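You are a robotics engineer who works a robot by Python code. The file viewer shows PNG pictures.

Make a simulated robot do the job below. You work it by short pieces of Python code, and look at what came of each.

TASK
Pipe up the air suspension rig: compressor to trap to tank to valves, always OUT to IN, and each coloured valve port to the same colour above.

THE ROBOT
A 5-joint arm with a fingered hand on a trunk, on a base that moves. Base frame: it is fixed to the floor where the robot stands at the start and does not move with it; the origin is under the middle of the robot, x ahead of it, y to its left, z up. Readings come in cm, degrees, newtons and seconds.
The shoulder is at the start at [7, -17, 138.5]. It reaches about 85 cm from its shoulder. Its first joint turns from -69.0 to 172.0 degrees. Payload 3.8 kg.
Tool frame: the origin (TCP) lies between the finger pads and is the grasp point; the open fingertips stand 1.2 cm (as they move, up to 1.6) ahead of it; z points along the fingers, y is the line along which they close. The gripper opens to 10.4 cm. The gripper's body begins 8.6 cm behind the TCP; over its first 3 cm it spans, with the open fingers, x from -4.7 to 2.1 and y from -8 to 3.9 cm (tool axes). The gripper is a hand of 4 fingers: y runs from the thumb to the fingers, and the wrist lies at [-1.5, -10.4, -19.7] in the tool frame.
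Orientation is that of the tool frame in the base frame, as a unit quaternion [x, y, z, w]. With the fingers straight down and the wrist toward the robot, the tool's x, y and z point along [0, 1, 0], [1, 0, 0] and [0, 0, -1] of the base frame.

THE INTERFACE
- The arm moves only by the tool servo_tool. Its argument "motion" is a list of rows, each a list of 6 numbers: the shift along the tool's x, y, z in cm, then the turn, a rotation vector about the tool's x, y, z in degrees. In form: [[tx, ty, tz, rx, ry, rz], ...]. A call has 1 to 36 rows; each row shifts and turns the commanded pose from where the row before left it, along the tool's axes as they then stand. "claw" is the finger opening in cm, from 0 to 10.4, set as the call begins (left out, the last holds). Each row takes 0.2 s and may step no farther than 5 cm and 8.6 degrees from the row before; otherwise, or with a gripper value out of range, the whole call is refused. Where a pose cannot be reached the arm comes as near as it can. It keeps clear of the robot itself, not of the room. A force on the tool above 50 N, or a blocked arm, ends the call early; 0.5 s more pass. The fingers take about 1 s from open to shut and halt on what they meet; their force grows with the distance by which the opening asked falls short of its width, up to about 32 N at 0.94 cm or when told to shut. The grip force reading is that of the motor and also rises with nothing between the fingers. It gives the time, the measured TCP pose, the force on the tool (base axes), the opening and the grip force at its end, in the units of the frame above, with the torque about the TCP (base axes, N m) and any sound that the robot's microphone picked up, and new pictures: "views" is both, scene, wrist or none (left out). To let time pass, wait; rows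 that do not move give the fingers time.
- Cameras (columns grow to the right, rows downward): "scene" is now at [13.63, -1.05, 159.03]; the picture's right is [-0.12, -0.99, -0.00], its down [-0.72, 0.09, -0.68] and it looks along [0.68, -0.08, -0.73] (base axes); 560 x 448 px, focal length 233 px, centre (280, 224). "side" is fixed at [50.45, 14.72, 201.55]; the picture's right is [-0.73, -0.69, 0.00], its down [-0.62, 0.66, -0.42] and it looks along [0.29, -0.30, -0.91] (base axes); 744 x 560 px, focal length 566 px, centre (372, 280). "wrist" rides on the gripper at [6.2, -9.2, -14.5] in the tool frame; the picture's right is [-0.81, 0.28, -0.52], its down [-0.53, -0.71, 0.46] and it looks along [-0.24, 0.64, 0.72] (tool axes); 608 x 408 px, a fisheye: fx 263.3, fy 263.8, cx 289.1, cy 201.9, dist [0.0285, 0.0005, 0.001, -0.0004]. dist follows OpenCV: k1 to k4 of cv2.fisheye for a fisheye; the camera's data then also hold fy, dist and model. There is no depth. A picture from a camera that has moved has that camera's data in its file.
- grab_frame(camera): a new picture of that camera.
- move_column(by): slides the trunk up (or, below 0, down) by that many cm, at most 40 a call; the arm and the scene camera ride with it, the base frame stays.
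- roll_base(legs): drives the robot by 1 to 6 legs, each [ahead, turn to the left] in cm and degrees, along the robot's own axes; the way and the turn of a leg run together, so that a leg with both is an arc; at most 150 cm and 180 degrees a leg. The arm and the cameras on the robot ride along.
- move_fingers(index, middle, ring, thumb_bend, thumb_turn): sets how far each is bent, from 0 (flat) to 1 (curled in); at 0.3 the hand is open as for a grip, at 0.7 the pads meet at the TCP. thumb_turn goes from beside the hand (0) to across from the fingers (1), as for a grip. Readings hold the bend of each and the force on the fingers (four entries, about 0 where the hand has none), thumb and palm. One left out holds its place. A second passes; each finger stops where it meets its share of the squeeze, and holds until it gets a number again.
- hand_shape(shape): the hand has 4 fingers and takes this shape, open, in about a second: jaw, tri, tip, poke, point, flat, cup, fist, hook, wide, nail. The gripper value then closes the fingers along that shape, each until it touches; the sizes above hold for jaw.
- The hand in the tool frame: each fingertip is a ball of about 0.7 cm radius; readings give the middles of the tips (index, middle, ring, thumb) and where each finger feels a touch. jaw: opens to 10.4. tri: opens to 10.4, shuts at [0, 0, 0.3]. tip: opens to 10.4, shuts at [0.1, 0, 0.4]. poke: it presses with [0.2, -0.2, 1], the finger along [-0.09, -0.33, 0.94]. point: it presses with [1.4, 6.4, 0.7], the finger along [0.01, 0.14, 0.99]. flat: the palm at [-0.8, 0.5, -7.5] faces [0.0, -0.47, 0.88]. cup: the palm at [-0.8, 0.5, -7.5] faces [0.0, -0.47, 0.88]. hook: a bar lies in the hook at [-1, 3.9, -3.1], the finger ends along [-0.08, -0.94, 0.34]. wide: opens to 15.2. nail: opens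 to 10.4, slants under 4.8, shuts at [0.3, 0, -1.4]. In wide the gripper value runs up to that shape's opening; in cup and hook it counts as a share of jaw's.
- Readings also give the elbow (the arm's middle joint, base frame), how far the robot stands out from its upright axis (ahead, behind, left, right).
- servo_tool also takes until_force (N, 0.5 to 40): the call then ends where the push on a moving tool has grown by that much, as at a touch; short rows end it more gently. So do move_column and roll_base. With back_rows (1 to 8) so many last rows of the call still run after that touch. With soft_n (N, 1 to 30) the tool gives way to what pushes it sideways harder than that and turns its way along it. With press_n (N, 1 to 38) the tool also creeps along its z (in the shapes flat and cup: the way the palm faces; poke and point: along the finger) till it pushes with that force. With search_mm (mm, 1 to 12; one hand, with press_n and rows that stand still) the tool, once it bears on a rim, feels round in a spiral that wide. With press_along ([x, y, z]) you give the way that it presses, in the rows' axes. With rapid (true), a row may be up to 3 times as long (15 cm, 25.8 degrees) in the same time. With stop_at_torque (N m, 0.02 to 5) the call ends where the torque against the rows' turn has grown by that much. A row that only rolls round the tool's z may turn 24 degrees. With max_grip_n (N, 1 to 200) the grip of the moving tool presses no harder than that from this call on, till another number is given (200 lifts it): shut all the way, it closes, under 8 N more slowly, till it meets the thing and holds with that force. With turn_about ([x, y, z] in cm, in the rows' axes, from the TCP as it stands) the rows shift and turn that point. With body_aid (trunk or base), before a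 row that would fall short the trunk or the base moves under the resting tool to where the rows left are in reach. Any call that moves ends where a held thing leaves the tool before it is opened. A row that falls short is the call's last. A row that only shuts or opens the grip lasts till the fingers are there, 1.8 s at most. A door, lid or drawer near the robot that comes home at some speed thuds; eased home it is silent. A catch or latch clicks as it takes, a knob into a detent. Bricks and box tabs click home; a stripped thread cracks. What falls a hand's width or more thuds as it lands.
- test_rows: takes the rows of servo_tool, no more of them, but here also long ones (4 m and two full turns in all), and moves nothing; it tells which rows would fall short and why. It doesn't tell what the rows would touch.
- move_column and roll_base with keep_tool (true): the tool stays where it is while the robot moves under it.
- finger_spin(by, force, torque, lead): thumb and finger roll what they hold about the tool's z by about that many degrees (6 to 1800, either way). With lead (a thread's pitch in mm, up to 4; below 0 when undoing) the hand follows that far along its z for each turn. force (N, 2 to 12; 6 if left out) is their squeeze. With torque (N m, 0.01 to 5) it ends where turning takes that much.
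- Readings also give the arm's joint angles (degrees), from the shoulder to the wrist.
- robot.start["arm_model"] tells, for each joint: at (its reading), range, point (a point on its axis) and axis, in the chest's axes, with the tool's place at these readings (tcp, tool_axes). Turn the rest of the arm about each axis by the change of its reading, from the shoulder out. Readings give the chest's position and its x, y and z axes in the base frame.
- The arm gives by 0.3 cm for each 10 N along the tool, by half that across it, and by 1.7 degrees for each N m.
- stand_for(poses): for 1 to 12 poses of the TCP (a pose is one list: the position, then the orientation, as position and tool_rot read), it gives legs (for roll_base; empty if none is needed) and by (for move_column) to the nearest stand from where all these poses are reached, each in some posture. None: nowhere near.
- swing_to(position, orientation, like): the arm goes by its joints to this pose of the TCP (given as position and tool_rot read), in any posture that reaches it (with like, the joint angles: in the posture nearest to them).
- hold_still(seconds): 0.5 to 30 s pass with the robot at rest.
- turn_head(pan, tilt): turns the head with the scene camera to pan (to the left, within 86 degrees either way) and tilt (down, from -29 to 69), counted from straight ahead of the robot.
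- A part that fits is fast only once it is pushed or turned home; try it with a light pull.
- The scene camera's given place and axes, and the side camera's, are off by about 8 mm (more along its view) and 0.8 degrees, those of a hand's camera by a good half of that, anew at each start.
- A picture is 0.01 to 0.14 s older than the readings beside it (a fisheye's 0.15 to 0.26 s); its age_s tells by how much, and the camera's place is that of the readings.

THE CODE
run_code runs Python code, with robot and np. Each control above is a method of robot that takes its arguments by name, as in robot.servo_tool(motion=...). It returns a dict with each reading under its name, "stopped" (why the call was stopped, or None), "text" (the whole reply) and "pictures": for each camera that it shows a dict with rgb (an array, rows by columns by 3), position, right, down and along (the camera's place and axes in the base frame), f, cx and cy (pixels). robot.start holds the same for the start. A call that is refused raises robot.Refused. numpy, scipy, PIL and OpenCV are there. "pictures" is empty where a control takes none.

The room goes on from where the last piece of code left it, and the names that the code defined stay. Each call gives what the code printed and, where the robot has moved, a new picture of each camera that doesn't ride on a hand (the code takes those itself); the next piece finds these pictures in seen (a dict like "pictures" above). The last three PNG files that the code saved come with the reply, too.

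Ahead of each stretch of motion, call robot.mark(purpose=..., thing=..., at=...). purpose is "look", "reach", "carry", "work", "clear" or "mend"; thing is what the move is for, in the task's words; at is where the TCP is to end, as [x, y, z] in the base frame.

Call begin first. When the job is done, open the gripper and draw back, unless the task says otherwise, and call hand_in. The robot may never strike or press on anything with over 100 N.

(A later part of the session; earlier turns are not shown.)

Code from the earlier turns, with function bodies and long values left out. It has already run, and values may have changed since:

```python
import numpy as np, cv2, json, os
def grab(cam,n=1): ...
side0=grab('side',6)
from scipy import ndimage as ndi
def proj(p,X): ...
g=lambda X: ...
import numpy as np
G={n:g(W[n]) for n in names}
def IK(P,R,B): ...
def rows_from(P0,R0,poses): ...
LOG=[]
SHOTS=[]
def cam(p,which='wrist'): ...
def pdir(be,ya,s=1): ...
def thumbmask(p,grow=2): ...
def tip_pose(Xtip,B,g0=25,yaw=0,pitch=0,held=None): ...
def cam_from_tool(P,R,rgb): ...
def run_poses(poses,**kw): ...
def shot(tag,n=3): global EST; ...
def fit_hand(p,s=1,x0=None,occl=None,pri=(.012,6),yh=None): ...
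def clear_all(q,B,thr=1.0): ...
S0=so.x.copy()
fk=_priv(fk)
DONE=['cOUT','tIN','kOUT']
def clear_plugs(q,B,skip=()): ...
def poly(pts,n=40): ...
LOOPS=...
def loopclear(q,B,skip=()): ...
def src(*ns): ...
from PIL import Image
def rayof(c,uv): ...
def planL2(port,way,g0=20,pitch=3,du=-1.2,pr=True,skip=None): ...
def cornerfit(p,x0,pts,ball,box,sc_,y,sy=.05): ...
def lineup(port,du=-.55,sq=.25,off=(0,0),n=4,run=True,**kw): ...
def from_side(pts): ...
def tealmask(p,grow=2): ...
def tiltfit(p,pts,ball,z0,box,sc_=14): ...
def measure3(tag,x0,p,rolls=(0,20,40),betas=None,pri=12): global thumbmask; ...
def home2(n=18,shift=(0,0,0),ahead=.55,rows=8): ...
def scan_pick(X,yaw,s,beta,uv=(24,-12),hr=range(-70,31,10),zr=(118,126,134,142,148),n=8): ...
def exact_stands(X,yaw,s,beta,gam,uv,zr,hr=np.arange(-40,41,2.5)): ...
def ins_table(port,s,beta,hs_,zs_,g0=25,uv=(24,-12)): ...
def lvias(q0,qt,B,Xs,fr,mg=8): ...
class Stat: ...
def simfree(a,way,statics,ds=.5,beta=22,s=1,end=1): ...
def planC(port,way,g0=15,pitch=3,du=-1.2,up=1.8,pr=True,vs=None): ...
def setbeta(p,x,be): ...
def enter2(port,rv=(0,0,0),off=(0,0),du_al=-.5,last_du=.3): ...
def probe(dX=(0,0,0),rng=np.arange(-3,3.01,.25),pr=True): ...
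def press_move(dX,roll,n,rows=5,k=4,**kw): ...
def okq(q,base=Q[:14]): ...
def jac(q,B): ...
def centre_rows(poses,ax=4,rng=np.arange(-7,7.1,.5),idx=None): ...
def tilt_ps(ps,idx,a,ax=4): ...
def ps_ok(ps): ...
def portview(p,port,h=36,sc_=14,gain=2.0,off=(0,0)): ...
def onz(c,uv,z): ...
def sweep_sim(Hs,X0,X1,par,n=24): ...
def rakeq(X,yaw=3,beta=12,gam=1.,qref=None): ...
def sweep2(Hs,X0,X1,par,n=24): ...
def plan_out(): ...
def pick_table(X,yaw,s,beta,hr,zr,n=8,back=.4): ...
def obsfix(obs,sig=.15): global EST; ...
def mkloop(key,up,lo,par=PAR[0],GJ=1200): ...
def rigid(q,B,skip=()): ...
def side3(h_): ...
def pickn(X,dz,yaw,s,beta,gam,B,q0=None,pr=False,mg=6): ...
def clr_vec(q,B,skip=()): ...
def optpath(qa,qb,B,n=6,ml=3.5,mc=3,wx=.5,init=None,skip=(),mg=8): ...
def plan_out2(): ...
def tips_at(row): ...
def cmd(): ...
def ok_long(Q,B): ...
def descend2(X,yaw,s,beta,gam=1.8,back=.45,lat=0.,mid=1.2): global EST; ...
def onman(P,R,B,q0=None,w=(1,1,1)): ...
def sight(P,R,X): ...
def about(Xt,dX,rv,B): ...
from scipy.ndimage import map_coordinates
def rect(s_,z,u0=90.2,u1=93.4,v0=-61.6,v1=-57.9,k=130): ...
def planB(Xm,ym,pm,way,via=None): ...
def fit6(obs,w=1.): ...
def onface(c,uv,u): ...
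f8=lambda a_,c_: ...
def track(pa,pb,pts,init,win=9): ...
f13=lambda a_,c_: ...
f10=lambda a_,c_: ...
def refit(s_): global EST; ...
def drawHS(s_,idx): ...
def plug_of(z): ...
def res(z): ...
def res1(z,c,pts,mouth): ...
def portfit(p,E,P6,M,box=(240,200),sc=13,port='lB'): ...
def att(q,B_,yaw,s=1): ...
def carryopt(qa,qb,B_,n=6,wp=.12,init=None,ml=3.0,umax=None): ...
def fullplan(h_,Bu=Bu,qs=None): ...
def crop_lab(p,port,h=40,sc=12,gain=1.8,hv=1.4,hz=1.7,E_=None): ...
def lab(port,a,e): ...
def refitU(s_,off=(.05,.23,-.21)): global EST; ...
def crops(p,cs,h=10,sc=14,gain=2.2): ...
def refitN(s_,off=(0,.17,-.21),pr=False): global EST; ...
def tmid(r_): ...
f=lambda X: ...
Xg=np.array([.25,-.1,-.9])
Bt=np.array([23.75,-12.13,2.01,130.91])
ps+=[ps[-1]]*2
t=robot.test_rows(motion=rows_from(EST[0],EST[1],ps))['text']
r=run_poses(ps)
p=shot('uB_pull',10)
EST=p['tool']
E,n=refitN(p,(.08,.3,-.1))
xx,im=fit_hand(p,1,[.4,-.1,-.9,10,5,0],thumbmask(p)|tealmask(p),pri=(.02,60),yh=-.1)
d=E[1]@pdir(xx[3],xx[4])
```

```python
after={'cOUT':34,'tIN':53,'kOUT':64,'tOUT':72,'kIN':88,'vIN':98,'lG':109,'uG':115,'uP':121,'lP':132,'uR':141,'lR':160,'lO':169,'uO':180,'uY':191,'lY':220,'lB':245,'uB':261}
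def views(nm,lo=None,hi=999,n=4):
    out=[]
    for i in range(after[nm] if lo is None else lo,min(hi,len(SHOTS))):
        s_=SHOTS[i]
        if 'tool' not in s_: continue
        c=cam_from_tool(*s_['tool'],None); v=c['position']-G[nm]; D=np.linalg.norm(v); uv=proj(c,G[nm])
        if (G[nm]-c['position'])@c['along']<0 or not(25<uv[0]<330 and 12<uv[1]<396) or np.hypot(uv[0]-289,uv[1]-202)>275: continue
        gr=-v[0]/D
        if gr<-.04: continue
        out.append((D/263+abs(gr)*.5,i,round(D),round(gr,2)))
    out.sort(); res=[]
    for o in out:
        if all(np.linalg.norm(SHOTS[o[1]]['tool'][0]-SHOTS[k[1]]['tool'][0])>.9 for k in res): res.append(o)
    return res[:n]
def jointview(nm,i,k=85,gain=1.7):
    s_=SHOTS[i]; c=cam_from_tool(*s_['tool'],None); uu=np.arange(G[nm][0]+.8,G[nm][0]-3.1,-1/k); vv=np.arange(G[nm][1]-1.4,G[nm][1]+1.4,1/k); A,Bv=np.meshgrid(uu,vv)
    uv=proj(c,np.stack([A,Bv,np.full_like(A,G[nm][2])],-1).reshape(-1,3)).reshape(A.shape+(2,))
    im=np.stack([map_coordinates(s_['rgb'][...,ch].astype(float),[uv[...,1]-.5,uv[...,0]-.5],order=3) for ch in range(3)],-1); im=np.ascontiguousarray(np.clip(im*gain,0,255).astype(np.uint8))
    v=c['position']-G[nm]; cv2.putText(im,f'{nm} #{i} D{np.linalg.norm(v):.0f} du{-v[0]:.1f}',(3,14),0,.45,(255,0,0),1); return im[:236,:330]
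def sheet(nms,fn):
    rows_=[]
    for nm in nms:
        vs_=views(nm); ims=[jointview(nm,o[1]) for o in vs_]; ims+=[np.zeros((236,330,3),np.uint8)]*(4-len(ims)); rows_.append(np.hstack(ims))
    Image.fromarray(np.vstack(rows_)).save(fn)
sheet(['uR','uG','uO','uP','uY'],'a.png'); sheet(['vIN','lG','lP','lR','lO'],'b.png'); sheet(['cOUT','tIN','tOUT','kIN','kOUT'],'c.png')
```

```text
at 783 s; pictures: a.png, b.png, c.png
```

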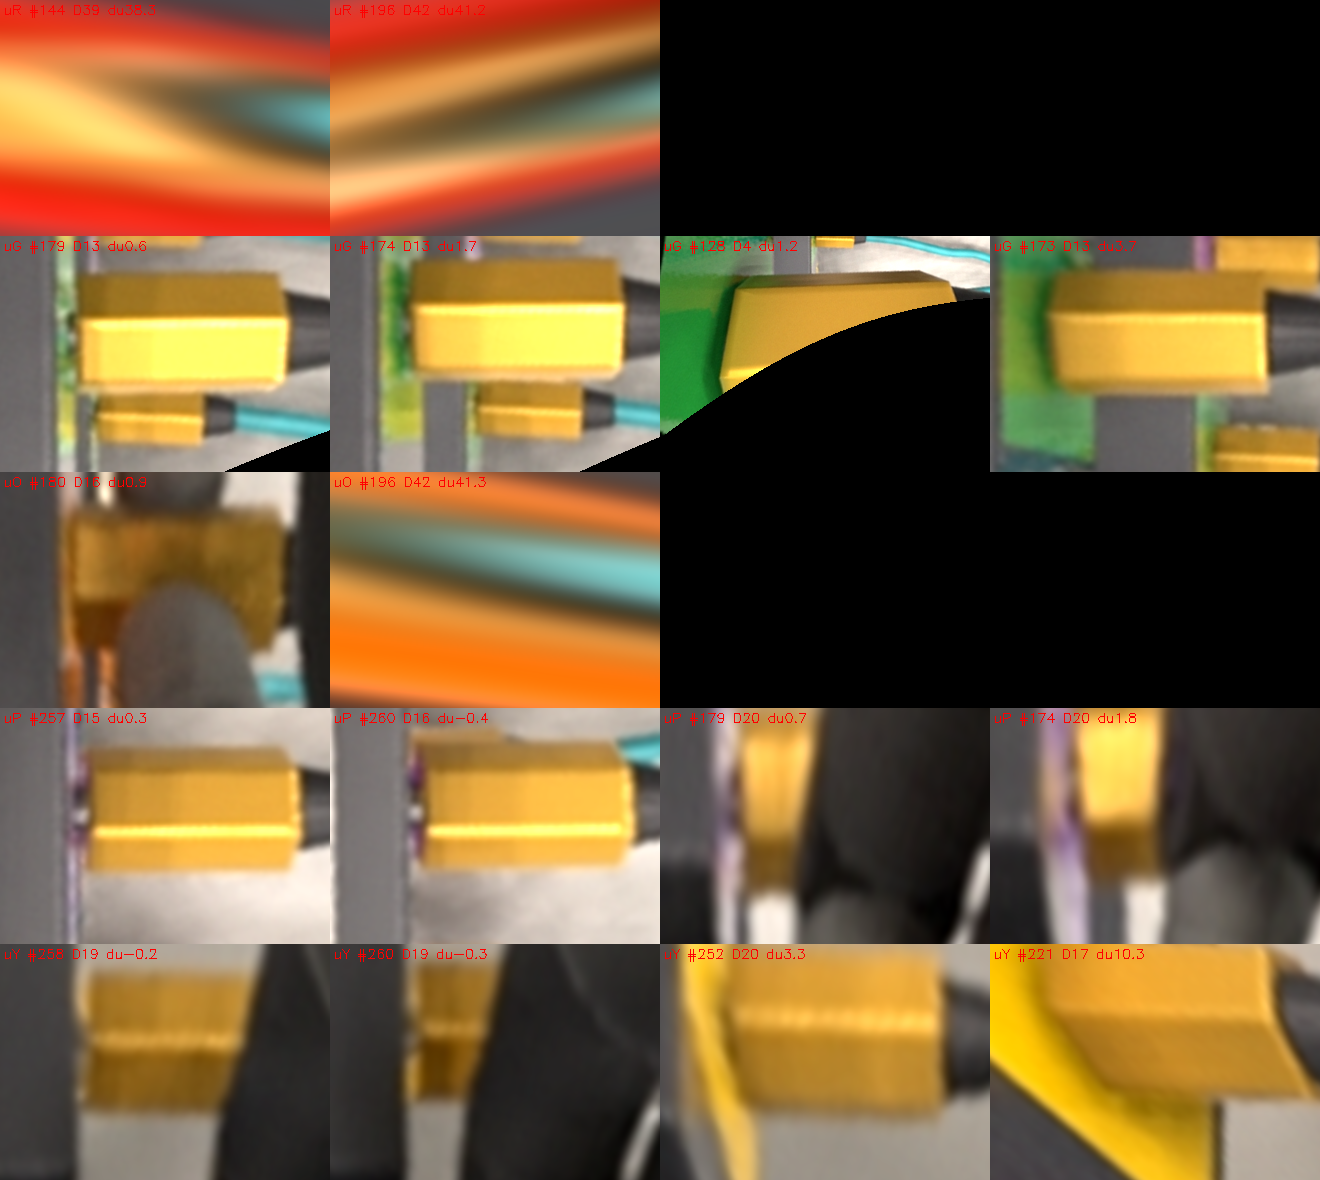

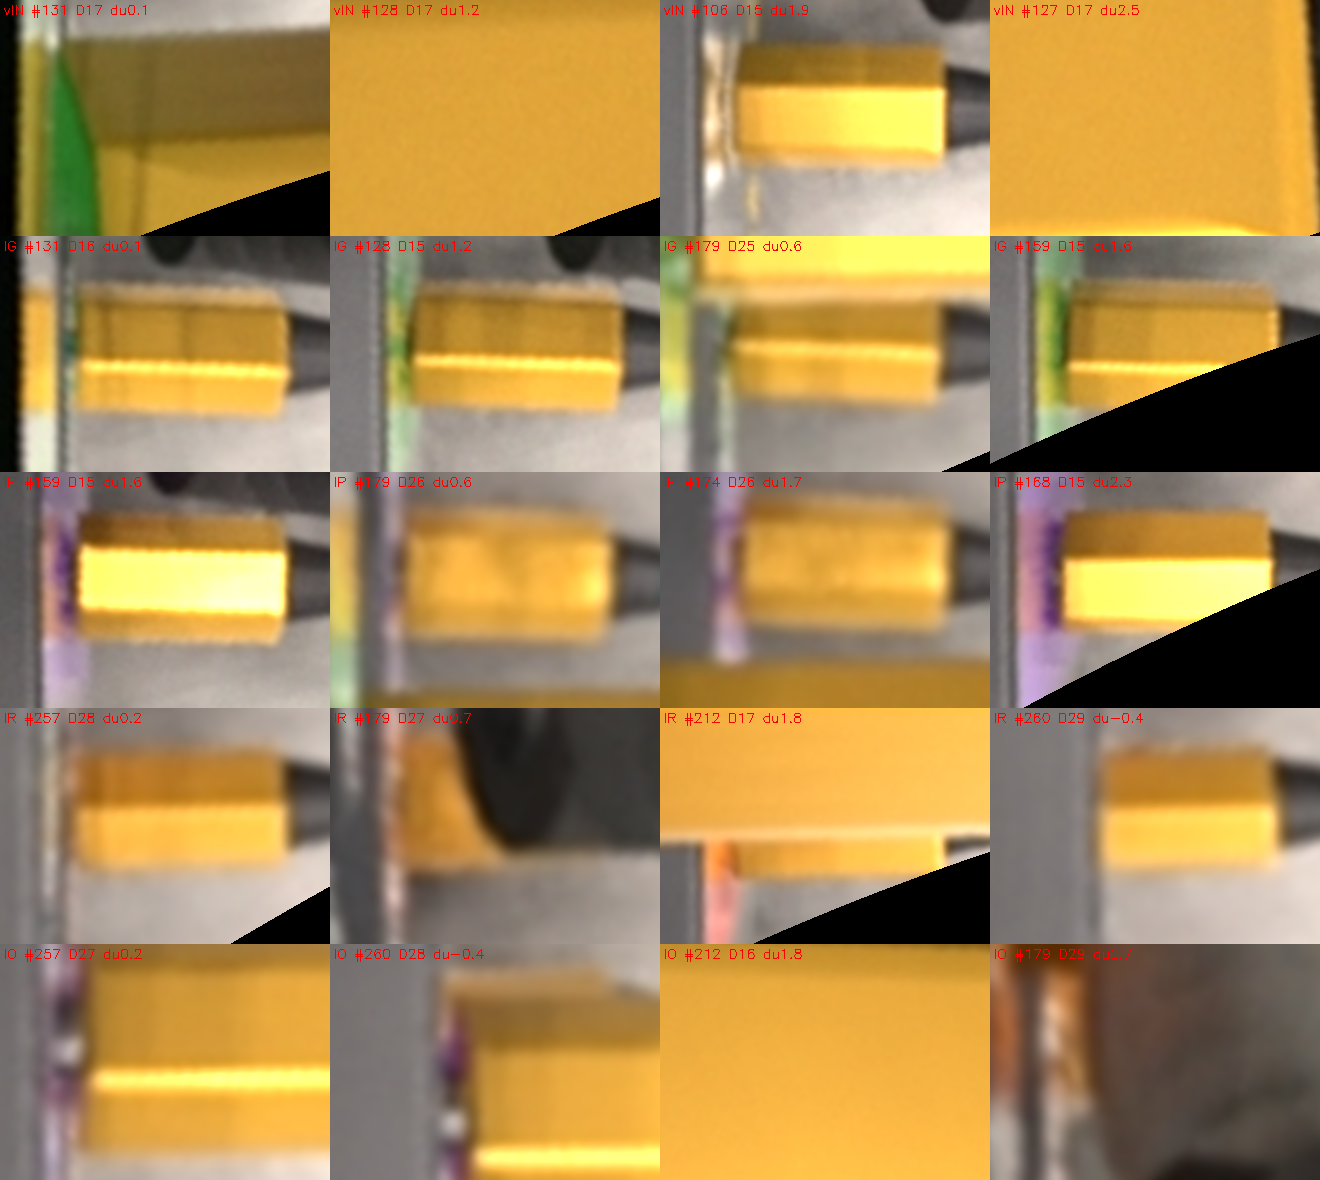

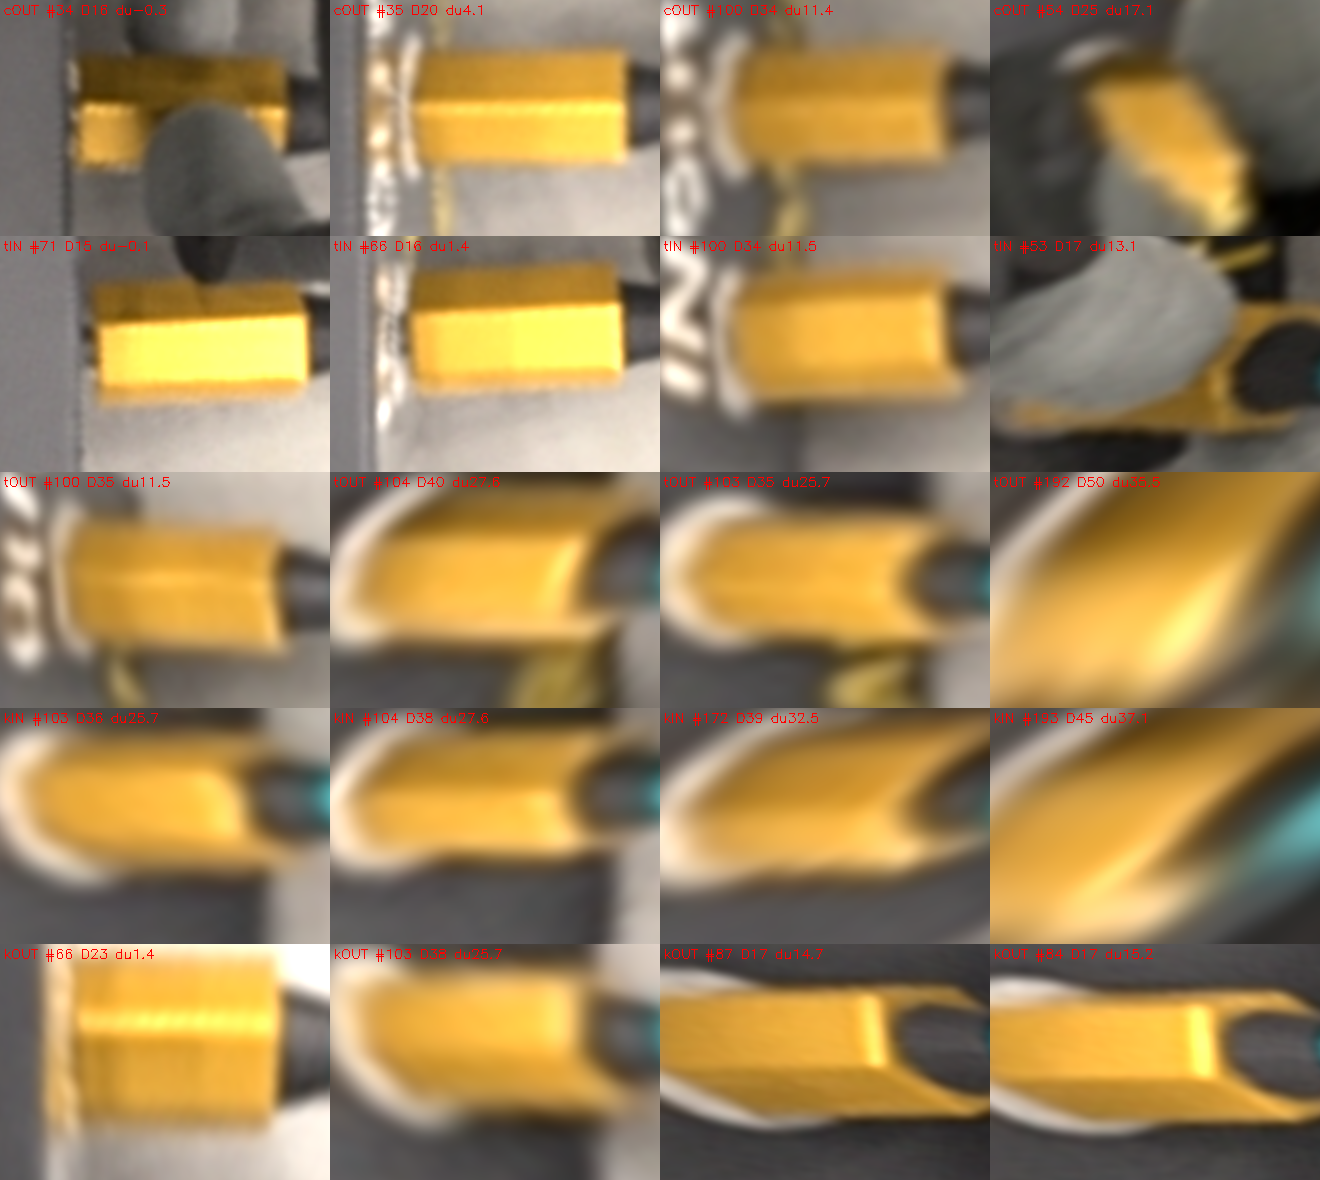

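```python
def row(nm,idx):
    ims=[jointview(nm,i,gain=2.0) for i in idx]; ims+=[np.zeros((236,330,3),np.uint8)]*(4-len(ims)); return np.hstack(ims)
Image.fromarray(np.vstack([row('cOUT',[32,33,34]),row('kOUT',[62,63,66]),row('tOUT',[70,71]),row('vIN',[96,97,98]),row('lP',[129,130,131,159])])).save('a.png')
Image.fromarray(np.vstack([row('uO',[178,179,180]),row('uY',[189,190,191,258]),row('lY',[204,205,206,207]),row('lY',[216,218,219,220]),row('uB',[259,260,261])])).save('b.png')
for i,r_ in enumerate(LOG):
    if r_.get('heard'):
        P=g(r_['position']); nm=min(G,key=lambda k:np.linalg.norm(G[k]-P)); s=''
        for j in range(i-1,min(i+3,len(LOG))):
            s+=f" | t{LOG[j]['time_s']} u{g(LOG[j]['position'])[0]:.2f} F{g(LOG[j].get('mean force',LOG[j]['force']))[0]:.1f} w{LOG[j]['grip_width']}"
        print(nm,r_['heard'],s)
```

```text
cOUT snap  | t81.4 u90.35 F-10.1 w0.58 | t83.3 u90.72 F-15.1 w0.53 | t84.8 u90.69 F1.3 w0.48 | t87.0 u90.69 F0.9 w2.25
tIN snap  | t126.2 u91.07 F-9.3 w0.65 | t127.2 u91.43 F-9.9 w0.65 | t128.8 u91.14 F2.7 w0.47 | t130.7 u91.12 F-0.1 w2.29
kOUT snap  | t162.1 u90.64 F-9.8 w0.37 | t163.5 u90.78 F-14.5 w0.33 | t165.2 u90.62 F2.4 w0.34 | t167.0 u90.41 F0.4 w2.4
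tOUT snap  | t188.8 u90.08 F-2.2 w0.52 | t191.1 u90.77 F-12.1 w0.46 | t192.7 u90.67 F2.5 w0.46 | t194.9 u90.67 F0.4 w2.33
kIN snap  | t240.3 u90.84 F-4.4 w0.47 | t242.3 u91.53 F-11.7 w0.51 | t243.9 u91.31 F2.4 w0.27 | t247.0 u91.16 F0.0 w2.25
vIN snap  | t273.3 u91.46 F-2.5 w0.65 | t274.1 u91.57 F-10.4 w0.69 | t275.7 u91.48 F3.7 w0.51 | t278.3 u91.52 F-0.1 w2.1
lG snap  | t316.9 u90.39 F-3.1 w0.71 | t319.1 u91.08 F-12.6 w0.63 | t320.7 u90.85 F1.3 w0.41 | t323.5 u90.80 F0.2 w2.13
uG snap  | t348.3 u90.61 F-3.0 w0.66 | t350.4 u91.30 F-11.1 w0.65 | t352.2 u91.20 F2.0 w0.41 | t354.4 u91.18 F0.4 w2.16
uP snap  | t376.9 u91.20 F-5.4 w0.67 | t378.7 u91.74 F-12.0 w0.69 | t380.3 u91.44 F1.7 w0.44 | t382.4 u91.43 F0.8 w2.05
lP snap  | t418.1 u90.63 F-9.0 w0.74 | t420.1 u91.19 F-15.2 w0.73 | t421.7 u90.87 F2.0 w0.57 | t424.1 u91.12 F-1.3 w2.41
uR snap  | t454.6 u91.14 F-6.5 w0.67 | t456.4 u91.69 F-10.6 w0.68 | t458.0 u91.40 F1.8 w0.45 | t460.3 u91.40 F0.4 w2.38
lR snap  | t515.1 u90.86 F-12.0 w0.5 | t516.6 u91.22 F-13.5 w0.44 | t518.2 u90.93 F2.0 w0.32 | t518.9 u90.76 F0.7 w0.83
lO snap  | t543.5 u90.56 F-2.3 w0.79 | t545.6 u91.47 F-11.5 w0.82 | t547.4 u91.07 F2.2 w0.59 | t548.0 u90.91 F0.1 w0.86
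uO snap  | t579.5 u90.82 F-5.0 w0.88 | t581.5 u91.49 F-10.7 w0.8 | t582.6 u91.27 F-1.1 w0.74 | t584.4 u91.17 F1.0 w2.36
uY snap  | t615.9 u91.53 F-7.8 w0.65 | t618.1 u92.06 F-13.7 w0.72 | t619.3 u91.78 F-0.5 w0.43 | t622.0 u91.72 F0.9 w2.33
lY snap  | t659.0 u91.01 F-10.2 w0.64 | t661.0 u91.50 F-15.3 w0.63 | t661.9 u91.31 F1.7 w0.56 | t663.3 u90.89 F9.0 w0.48
lY pop  | t678.8 u90.65 F8.8 w0.53 | t680.0 u89.67 F0.0 w0.57 | t681.7 u90.59 F-6.2 w0.6 | t683.5 u91.45 F-17.5 w0.67
lY snap  | t681.7 u90.59 F-6.2 w0.6 | t683.5 u91.45 F-17.5 w0.67 | t685.0 u91.24 F4.0 w0.61 | t687.0 u91.14 F1.4 w2.4
lB snap  | t742.4 u91.11 F-7.6 w0.75 | t744.1 u91.48 F-14.2 w0.75 | t745.4 u91.41 F-0.8 w0.74 | t746.3 u91.35 F4.5 w0.69
uB snap  | t780.2 u90.54 F-10.5 w0.39 | t781.7 u91.03 F-17.5 w0.35 | t783.0 u90.92 F3.0 w0.32
at 783 s; pictures: a.png, b.png
```

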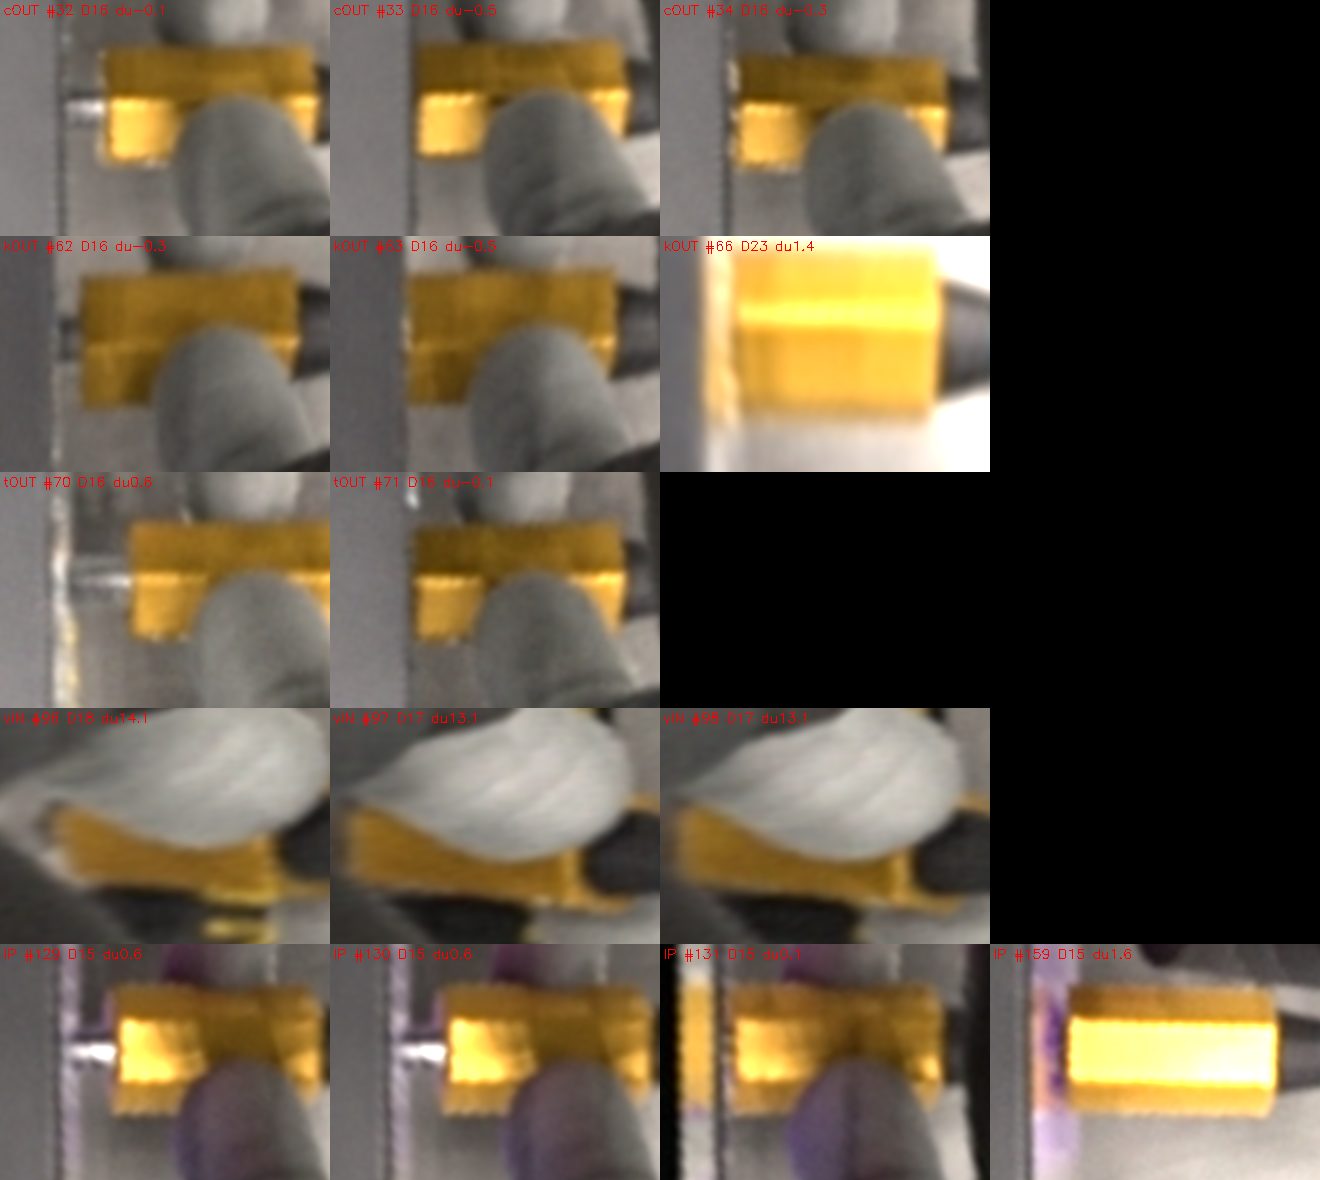

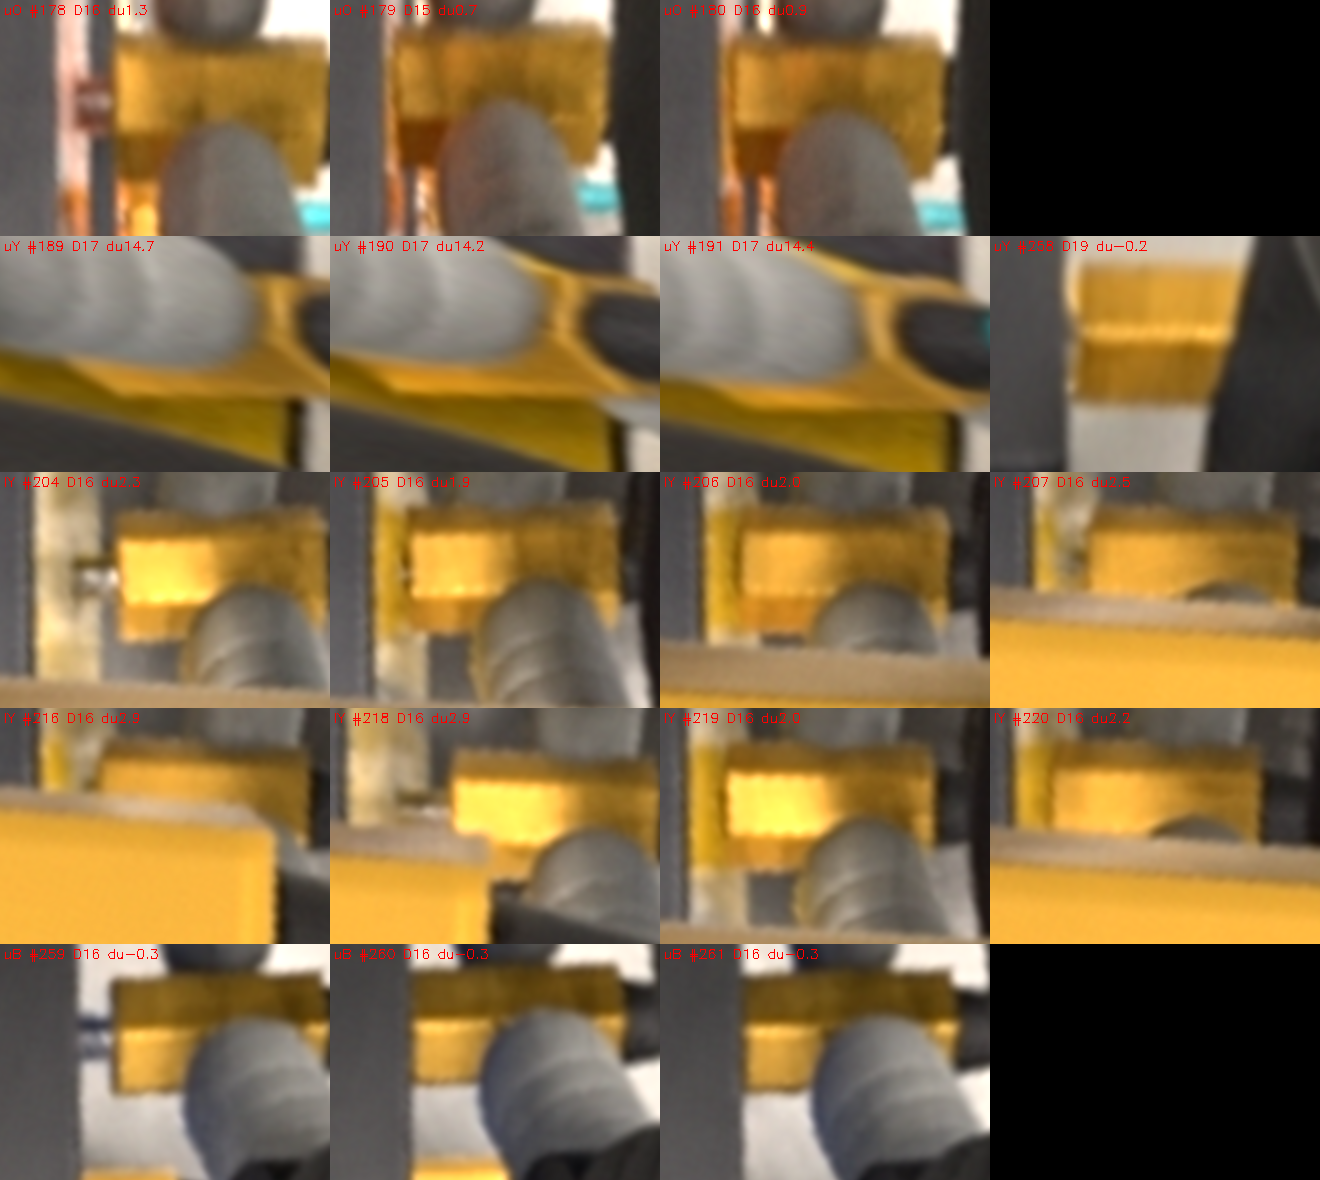

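```python
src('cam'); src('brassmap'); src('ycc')
print(type(S0), list(S0.keys()) if isinstance(S0,dict) else '')
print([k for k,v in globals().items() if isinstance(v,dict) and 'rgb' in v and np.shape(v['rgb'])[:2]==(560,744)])
sd_=grab('side',24); sdf=np.mean(sd_['raw'],0); cS=cam(sd_,'side'); print(cS['position'])
def sideview(nm,I,k=60,gain=1.5):
    uu=np.arange(G[nm][0]+1.2,G[nm][0]-4.2,-1/k); vv=np.arange(G[nm][1]-1.8,G[nm][1]+1.8,1/k); A,Bv=np.meshgrid(uu,vv)
    uv=proj(cS,np.stack([A,Bv,np.full_like(A,G[nm][2])],-1).reshape(-1,3)).reshape(A.shape+(2,))
    im=np.stack([map_coordinates(I[...,ch].astype(float),[uv[...,1]-.5,uv[...,0]-.5],order=3) for ch in range(3)],-1); im=np.ascontiguousarray(np.clip(im*gain,0,255).astype(np.uint8))[:215,:323]
    im=np.ascontiguousarray(im); cv2.putText(im,nm,(3,14),0,.5,(255,0,0),1); im[::4,int(1.2*k)]=(255,255,255); im[::4,int((1.2+2.39)*k)]=(255,255,255); return im
nms=['cOUT','tIN','tOUT','kIN','kOUT','vIN','lG','lP','lR','lO','lY','lB','uR','uG','uO','uP','uB','uY']
ims=[sideview(n_,sdf) for n_ in nms]+[np.zeros((215,323,3),np.uint8)]*2
Image.fromarray(np.vstack([np.hstack(ims[i:i+4]) for i in range(0,20,4)])).save('a.png')
```

```text
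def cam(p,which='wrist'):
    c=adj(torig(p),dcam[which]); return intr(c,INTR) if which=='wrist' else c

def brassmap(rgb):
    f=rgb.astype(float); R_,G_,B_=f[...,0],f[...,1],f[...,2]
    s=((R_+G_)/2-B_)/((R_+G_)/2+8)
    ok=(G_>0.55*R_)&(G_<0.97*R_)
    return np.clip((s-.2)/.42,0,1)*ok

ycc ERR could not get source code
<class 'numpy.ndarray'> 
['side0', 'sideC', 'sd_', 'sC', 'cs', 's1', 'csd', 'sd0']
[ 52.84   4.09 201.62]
at 783 s; pictures: a.png
```

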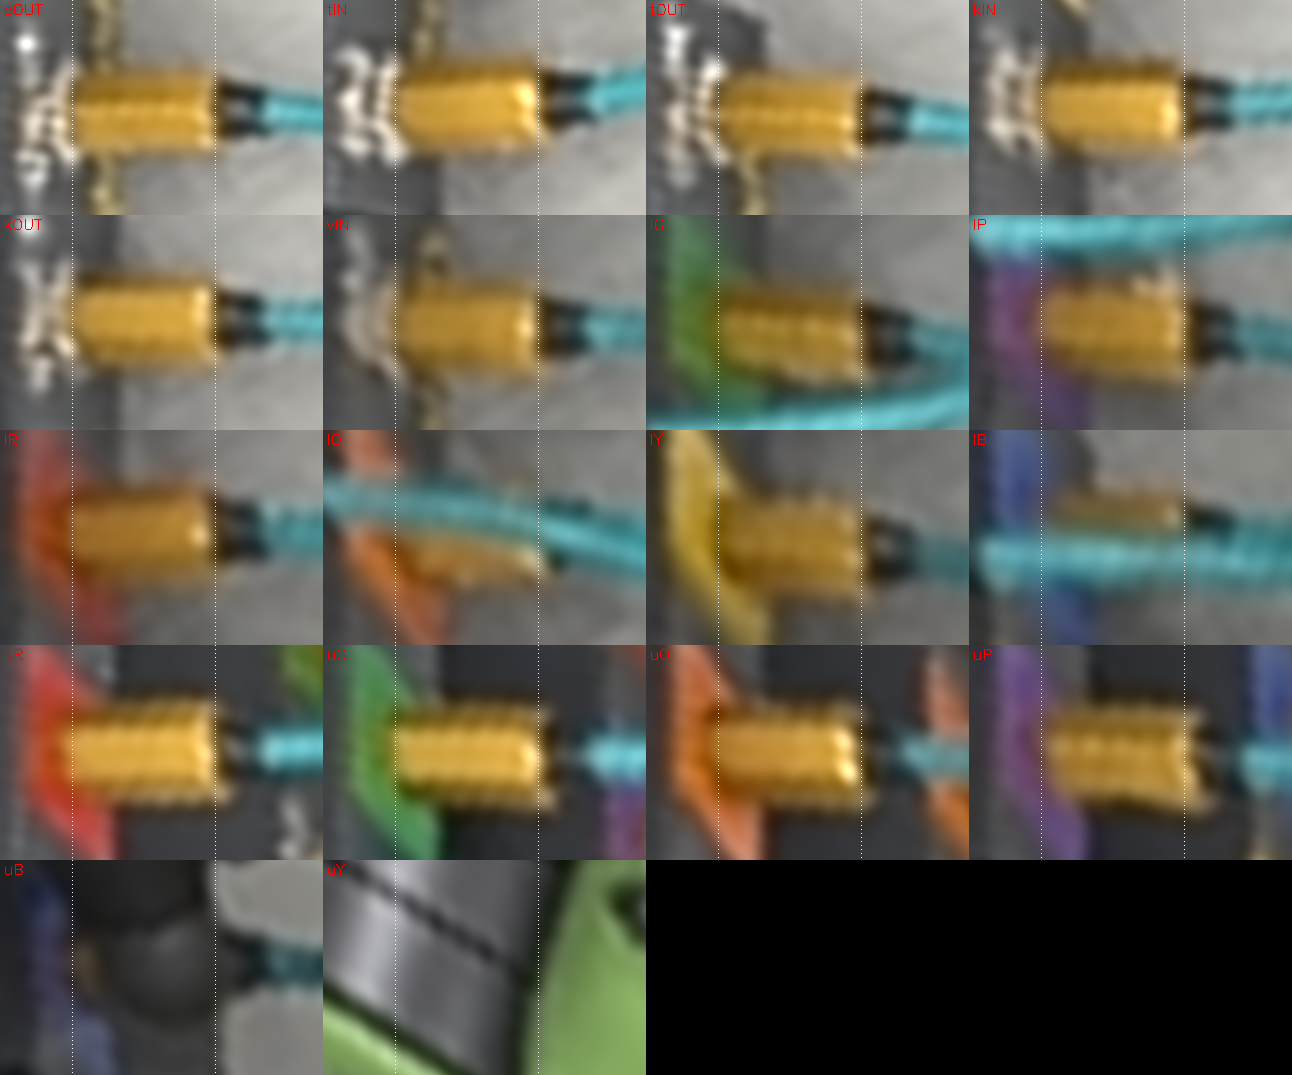

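```python
for k_ in ['side0','sideC','sC','cs','s1','csd','sd0']:
    d_=globals()[k_]; print(k_,np.std(d_['rgb'][60:120,430:520].astype(float)-sdf[60:120,430:520]).round(2),'raw' in d_)
I0=side0['rgb'].astype(float)
ims=[sideview(n_,I0) for n_ in nms]+[np.zeros((215,323,3),np.uint8)]*2
Image.fromarray(np.vstack([np.hstack(ims[i:i+4]) for i in range(0,20,4)])).save('a.png')
def prof(nm,I,u0,u1,w=.2,dv=0):
    uu=np.arange(u0,u1,.01); vv=np.linspace(-w,w,7)+dv; A,Bv=np.meshgrid(G[nm][0]-uu,G[nm][1]+vv)
    uv=proj(cS,np.stack([A,Bv,np.full_like(A,G[nm][2])],-1).reshape(-1,3)).reshape(A.shape+(2,))
    return uu,np.stack([map_coordinates(I[...,ch],[uv[...,1]-.5,uv[...,0]-.5],order=3) for ch in range(3)],-1).mean(0)
known={'uP':.2,'uG':.12,'uO':.05,'lB':.03,'lY':.03,'lG':.12,'lP':.12,'lR':.13,'tIN':.21,'cOUT':.14,'tOUT':.09,'kOUT':.12}
for nm in nms[:-2]:
    uu,P_=prof(nm,sdf,1.6,3.9); br=ndi.gaussian_filter1d(P_[:,0]-P_[:,2],4); lo=np.median(br[(uu>2.75)&(uu<2.95)]); hi=np.median(br[uu<2.0]); e1=uu[np.nonzero((br<(lo+hi)/2)&(uu>2))[0][0]]
    te=ndi.gaussian_filter1d(P_[:,1]-P_[:,0],4); lo=np.median(te[(uu>2.65)&(uu<2.85)]); hi=np.median(te[uu>3.6]); k=np.nonzero((te>(lo+hi)/2)&(uu>2.8))[0]; e2=uu[k[0]] if len(k) else np.nan
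    print(nm,'rear',round(e1,2),'boot end',round(e2,2),'known',known.get(nm))
```

```text
side0 2.58 True
sideC 2.58 False
sC 2.6 False
cs 2.48 False
s1 6.31 True
csd 2.73 False
sd0 3.9 True
cOUT rear 2.39 boot end 3.14 known 0.14
tIN rear 2.46 boot end 3.12 known 0.21
tOUT rear 2.38 boot end 3.09 known 0.09
kIN rear 2.39 boot end 3.11 known None
kOUT rear 2.4 boot end 3.18 known 0.12
vIN rear 2.42 boot end 3.1 known None
lG rear 2.41 boot end 3.08 known 0.12
lP rear 2.46 boot end 3.12 known 0.12
lR rear 2.39 boot end 3.17 known 0.13
lO rear 2.4 boot end 2.88 known None
lY rear 2.43 boot end 3.1 known 0.03
lB rear 2.44 boot end 3.12 known 0.03
uR rear 2.42 boot end 3.15 known None
uG rear 2.47 boot end 3.21 known 0.12
uO rear 2.38 boot end 2.93 known 0.05
uP rear 2.54 boot end 3.26 known 0.2
at 783 s; pictures: a.png
```

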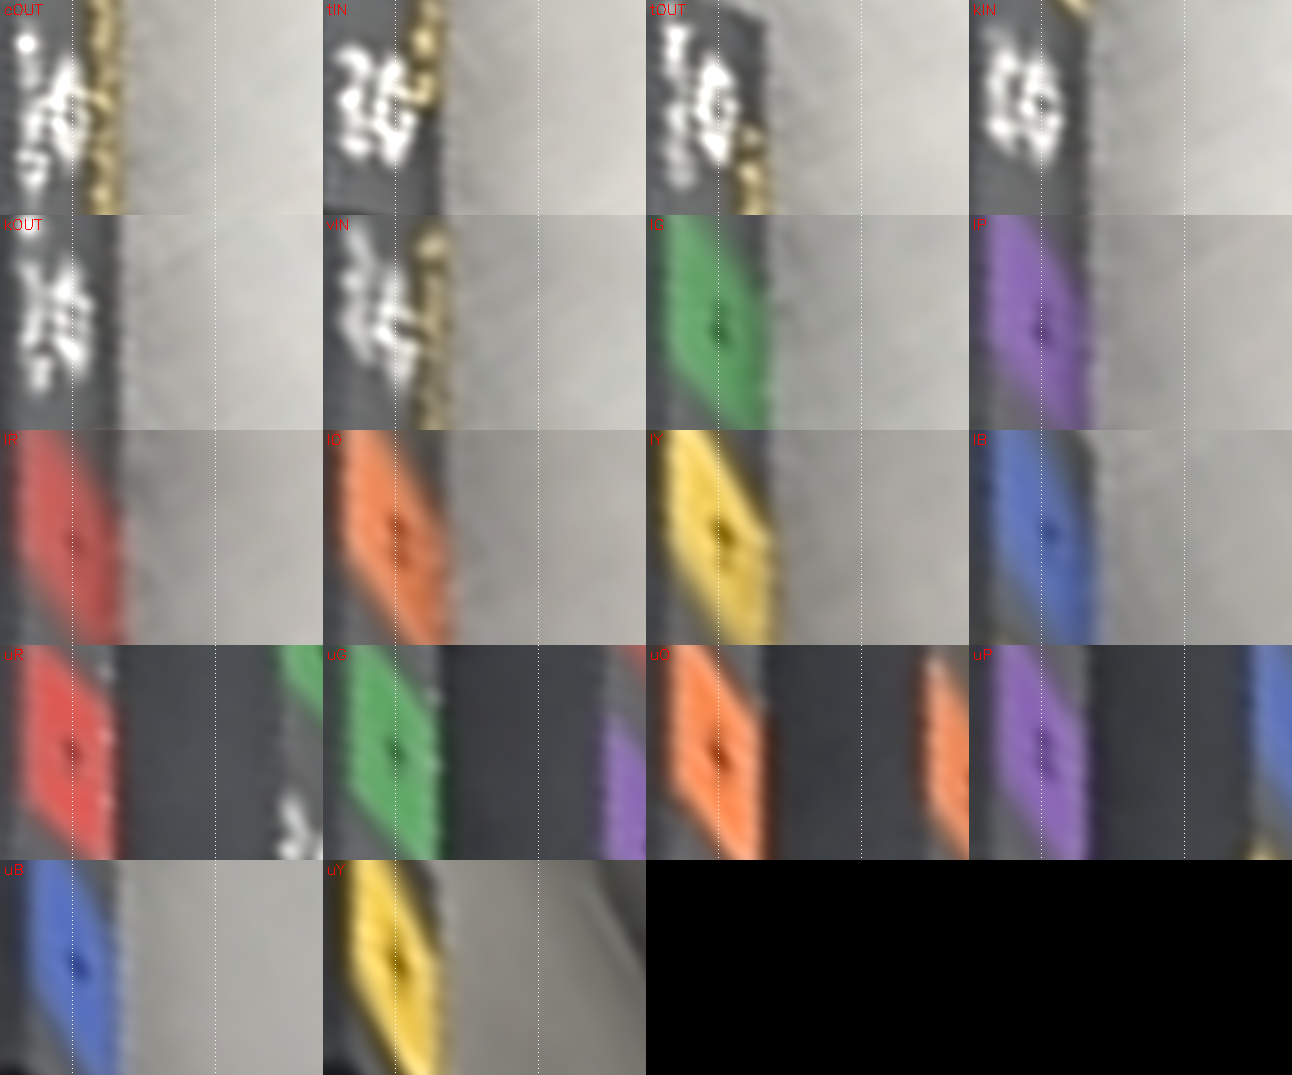

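```python
LOOPS['B']=poly([[89,-64.05,100],[85,-63.6,99.6],[81,-62.5,99],[77,-61.3,98],[73.5,-60.4,96.5],[70,-60.2,94],[68,-61,90.5],[68.5,-63,87.5],[72,-65.5,85.8],[77,-66,85.5],[83,-65,86.6],[89,-64.3,87.6]])
EST=cmd(); B=np.array([24.12,-12.08,2.04,130.9]); q0=IK(EST[0],EST[1],B)[0]; print(q0.round(1),fk(q0,B)[0]-EST[0])
offU=np.array([.05,.25,-.12])
for be in (16,19,22):
    h_=dict(C=np.array([.6,-.08,-1.38]),d=pdir(be,0,1),s=1)
    o=tip_pose(G['uP']+[.8,0,0]-offU,B,0,0,0,held=h_); oe=tip_pose(G['uP']+[1.75,0,0]-offU,B,o['gam'],0,0,held=h_); ot=tip_pose(G['uP']+[1,0,0],B,o['gam'],0,0,held=h_)
    print(be,round(o['gam'],1),round(oe['gam'],1),o['q'].round(0),oe['q'].round(0),clear_all(ot['q'],B,1.5),clear_plugs(ot['q'],B,skip=('uP',)),loopclear(ot['q'],B,('P',)))
print(LOOPS['P'][:12].round(1))
Image.fromarray(sd_['rgb']).crop((300,110,540,330)).resize((960,880),Image.BICUBIC).save('s.png')
```

```text
cmd-EST [-0.26 -0.02  0.03] [ 0.1  -0.21  0.12]
[ 58.3  32.9  35.9 -75.2  66. ] [-0.15 -0.35  0.05]
16 15.1 16.4 [ 50.  28.  55. -88.  81.] [ 52.  27.  50. -86.  80.] [(0, 13, 1.2), (1, 11, 0.65), (2, 11, 0.55), (9, 11, 0.6), (10, 13, 1.26), (11, 13, 1.28)] (0.69, 'uB', [0.5, 4.6, -3.6]) (1.4, 'B', 1, [89.0, -64.0, 100.0])
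19 13.7 14.9 [ 47.  28.  59. -87.  83.] [ 49.  27.  55. -85.  82.] [(0, 13, 1.43), (1, 11, 0.76), (2, 11, 0.56), (9, 11, 0.64), (10, 13, 1.45)] (0.74, 'uB', [0.5, 4.6, -3.6]) (1.4, 'B', 1, [89.0, -64.0, 100.0])
22 12.6 13.7 [ 44.  28.  63. -86.  86.] [ 47.  28.  59. -84.  85.] [(1, 11, 0.87), (2, 11, 0.57), (9, 11, 0.67)] (0.79, 'uB', [0.5, 4.6, -3.6]) (1.4, 'B', 1, [89.0, -64.0, 100.0])
[[ 89.4 -56.8 100. ]
 [ 88.1 -56.8 100.1]
 [ 86.8 -56.9 100. ]
 [ 85.6 -57.   99.9]
 [ 84.3 -57.2  99.7]
 [ 83.1 -57.5  99.3]
 [ 81.9 -57.7  98.9]
 [ 80.8 -58.   98.5]
 [ 79.6 -58.2  97.9]
 [ 78.5 -58.4  97.3]
 [ 77.5 -58.5  96.6]
 [ 76.4 -58.5  95.9]]
at 783 s; pictures: scene, side, s.png
```

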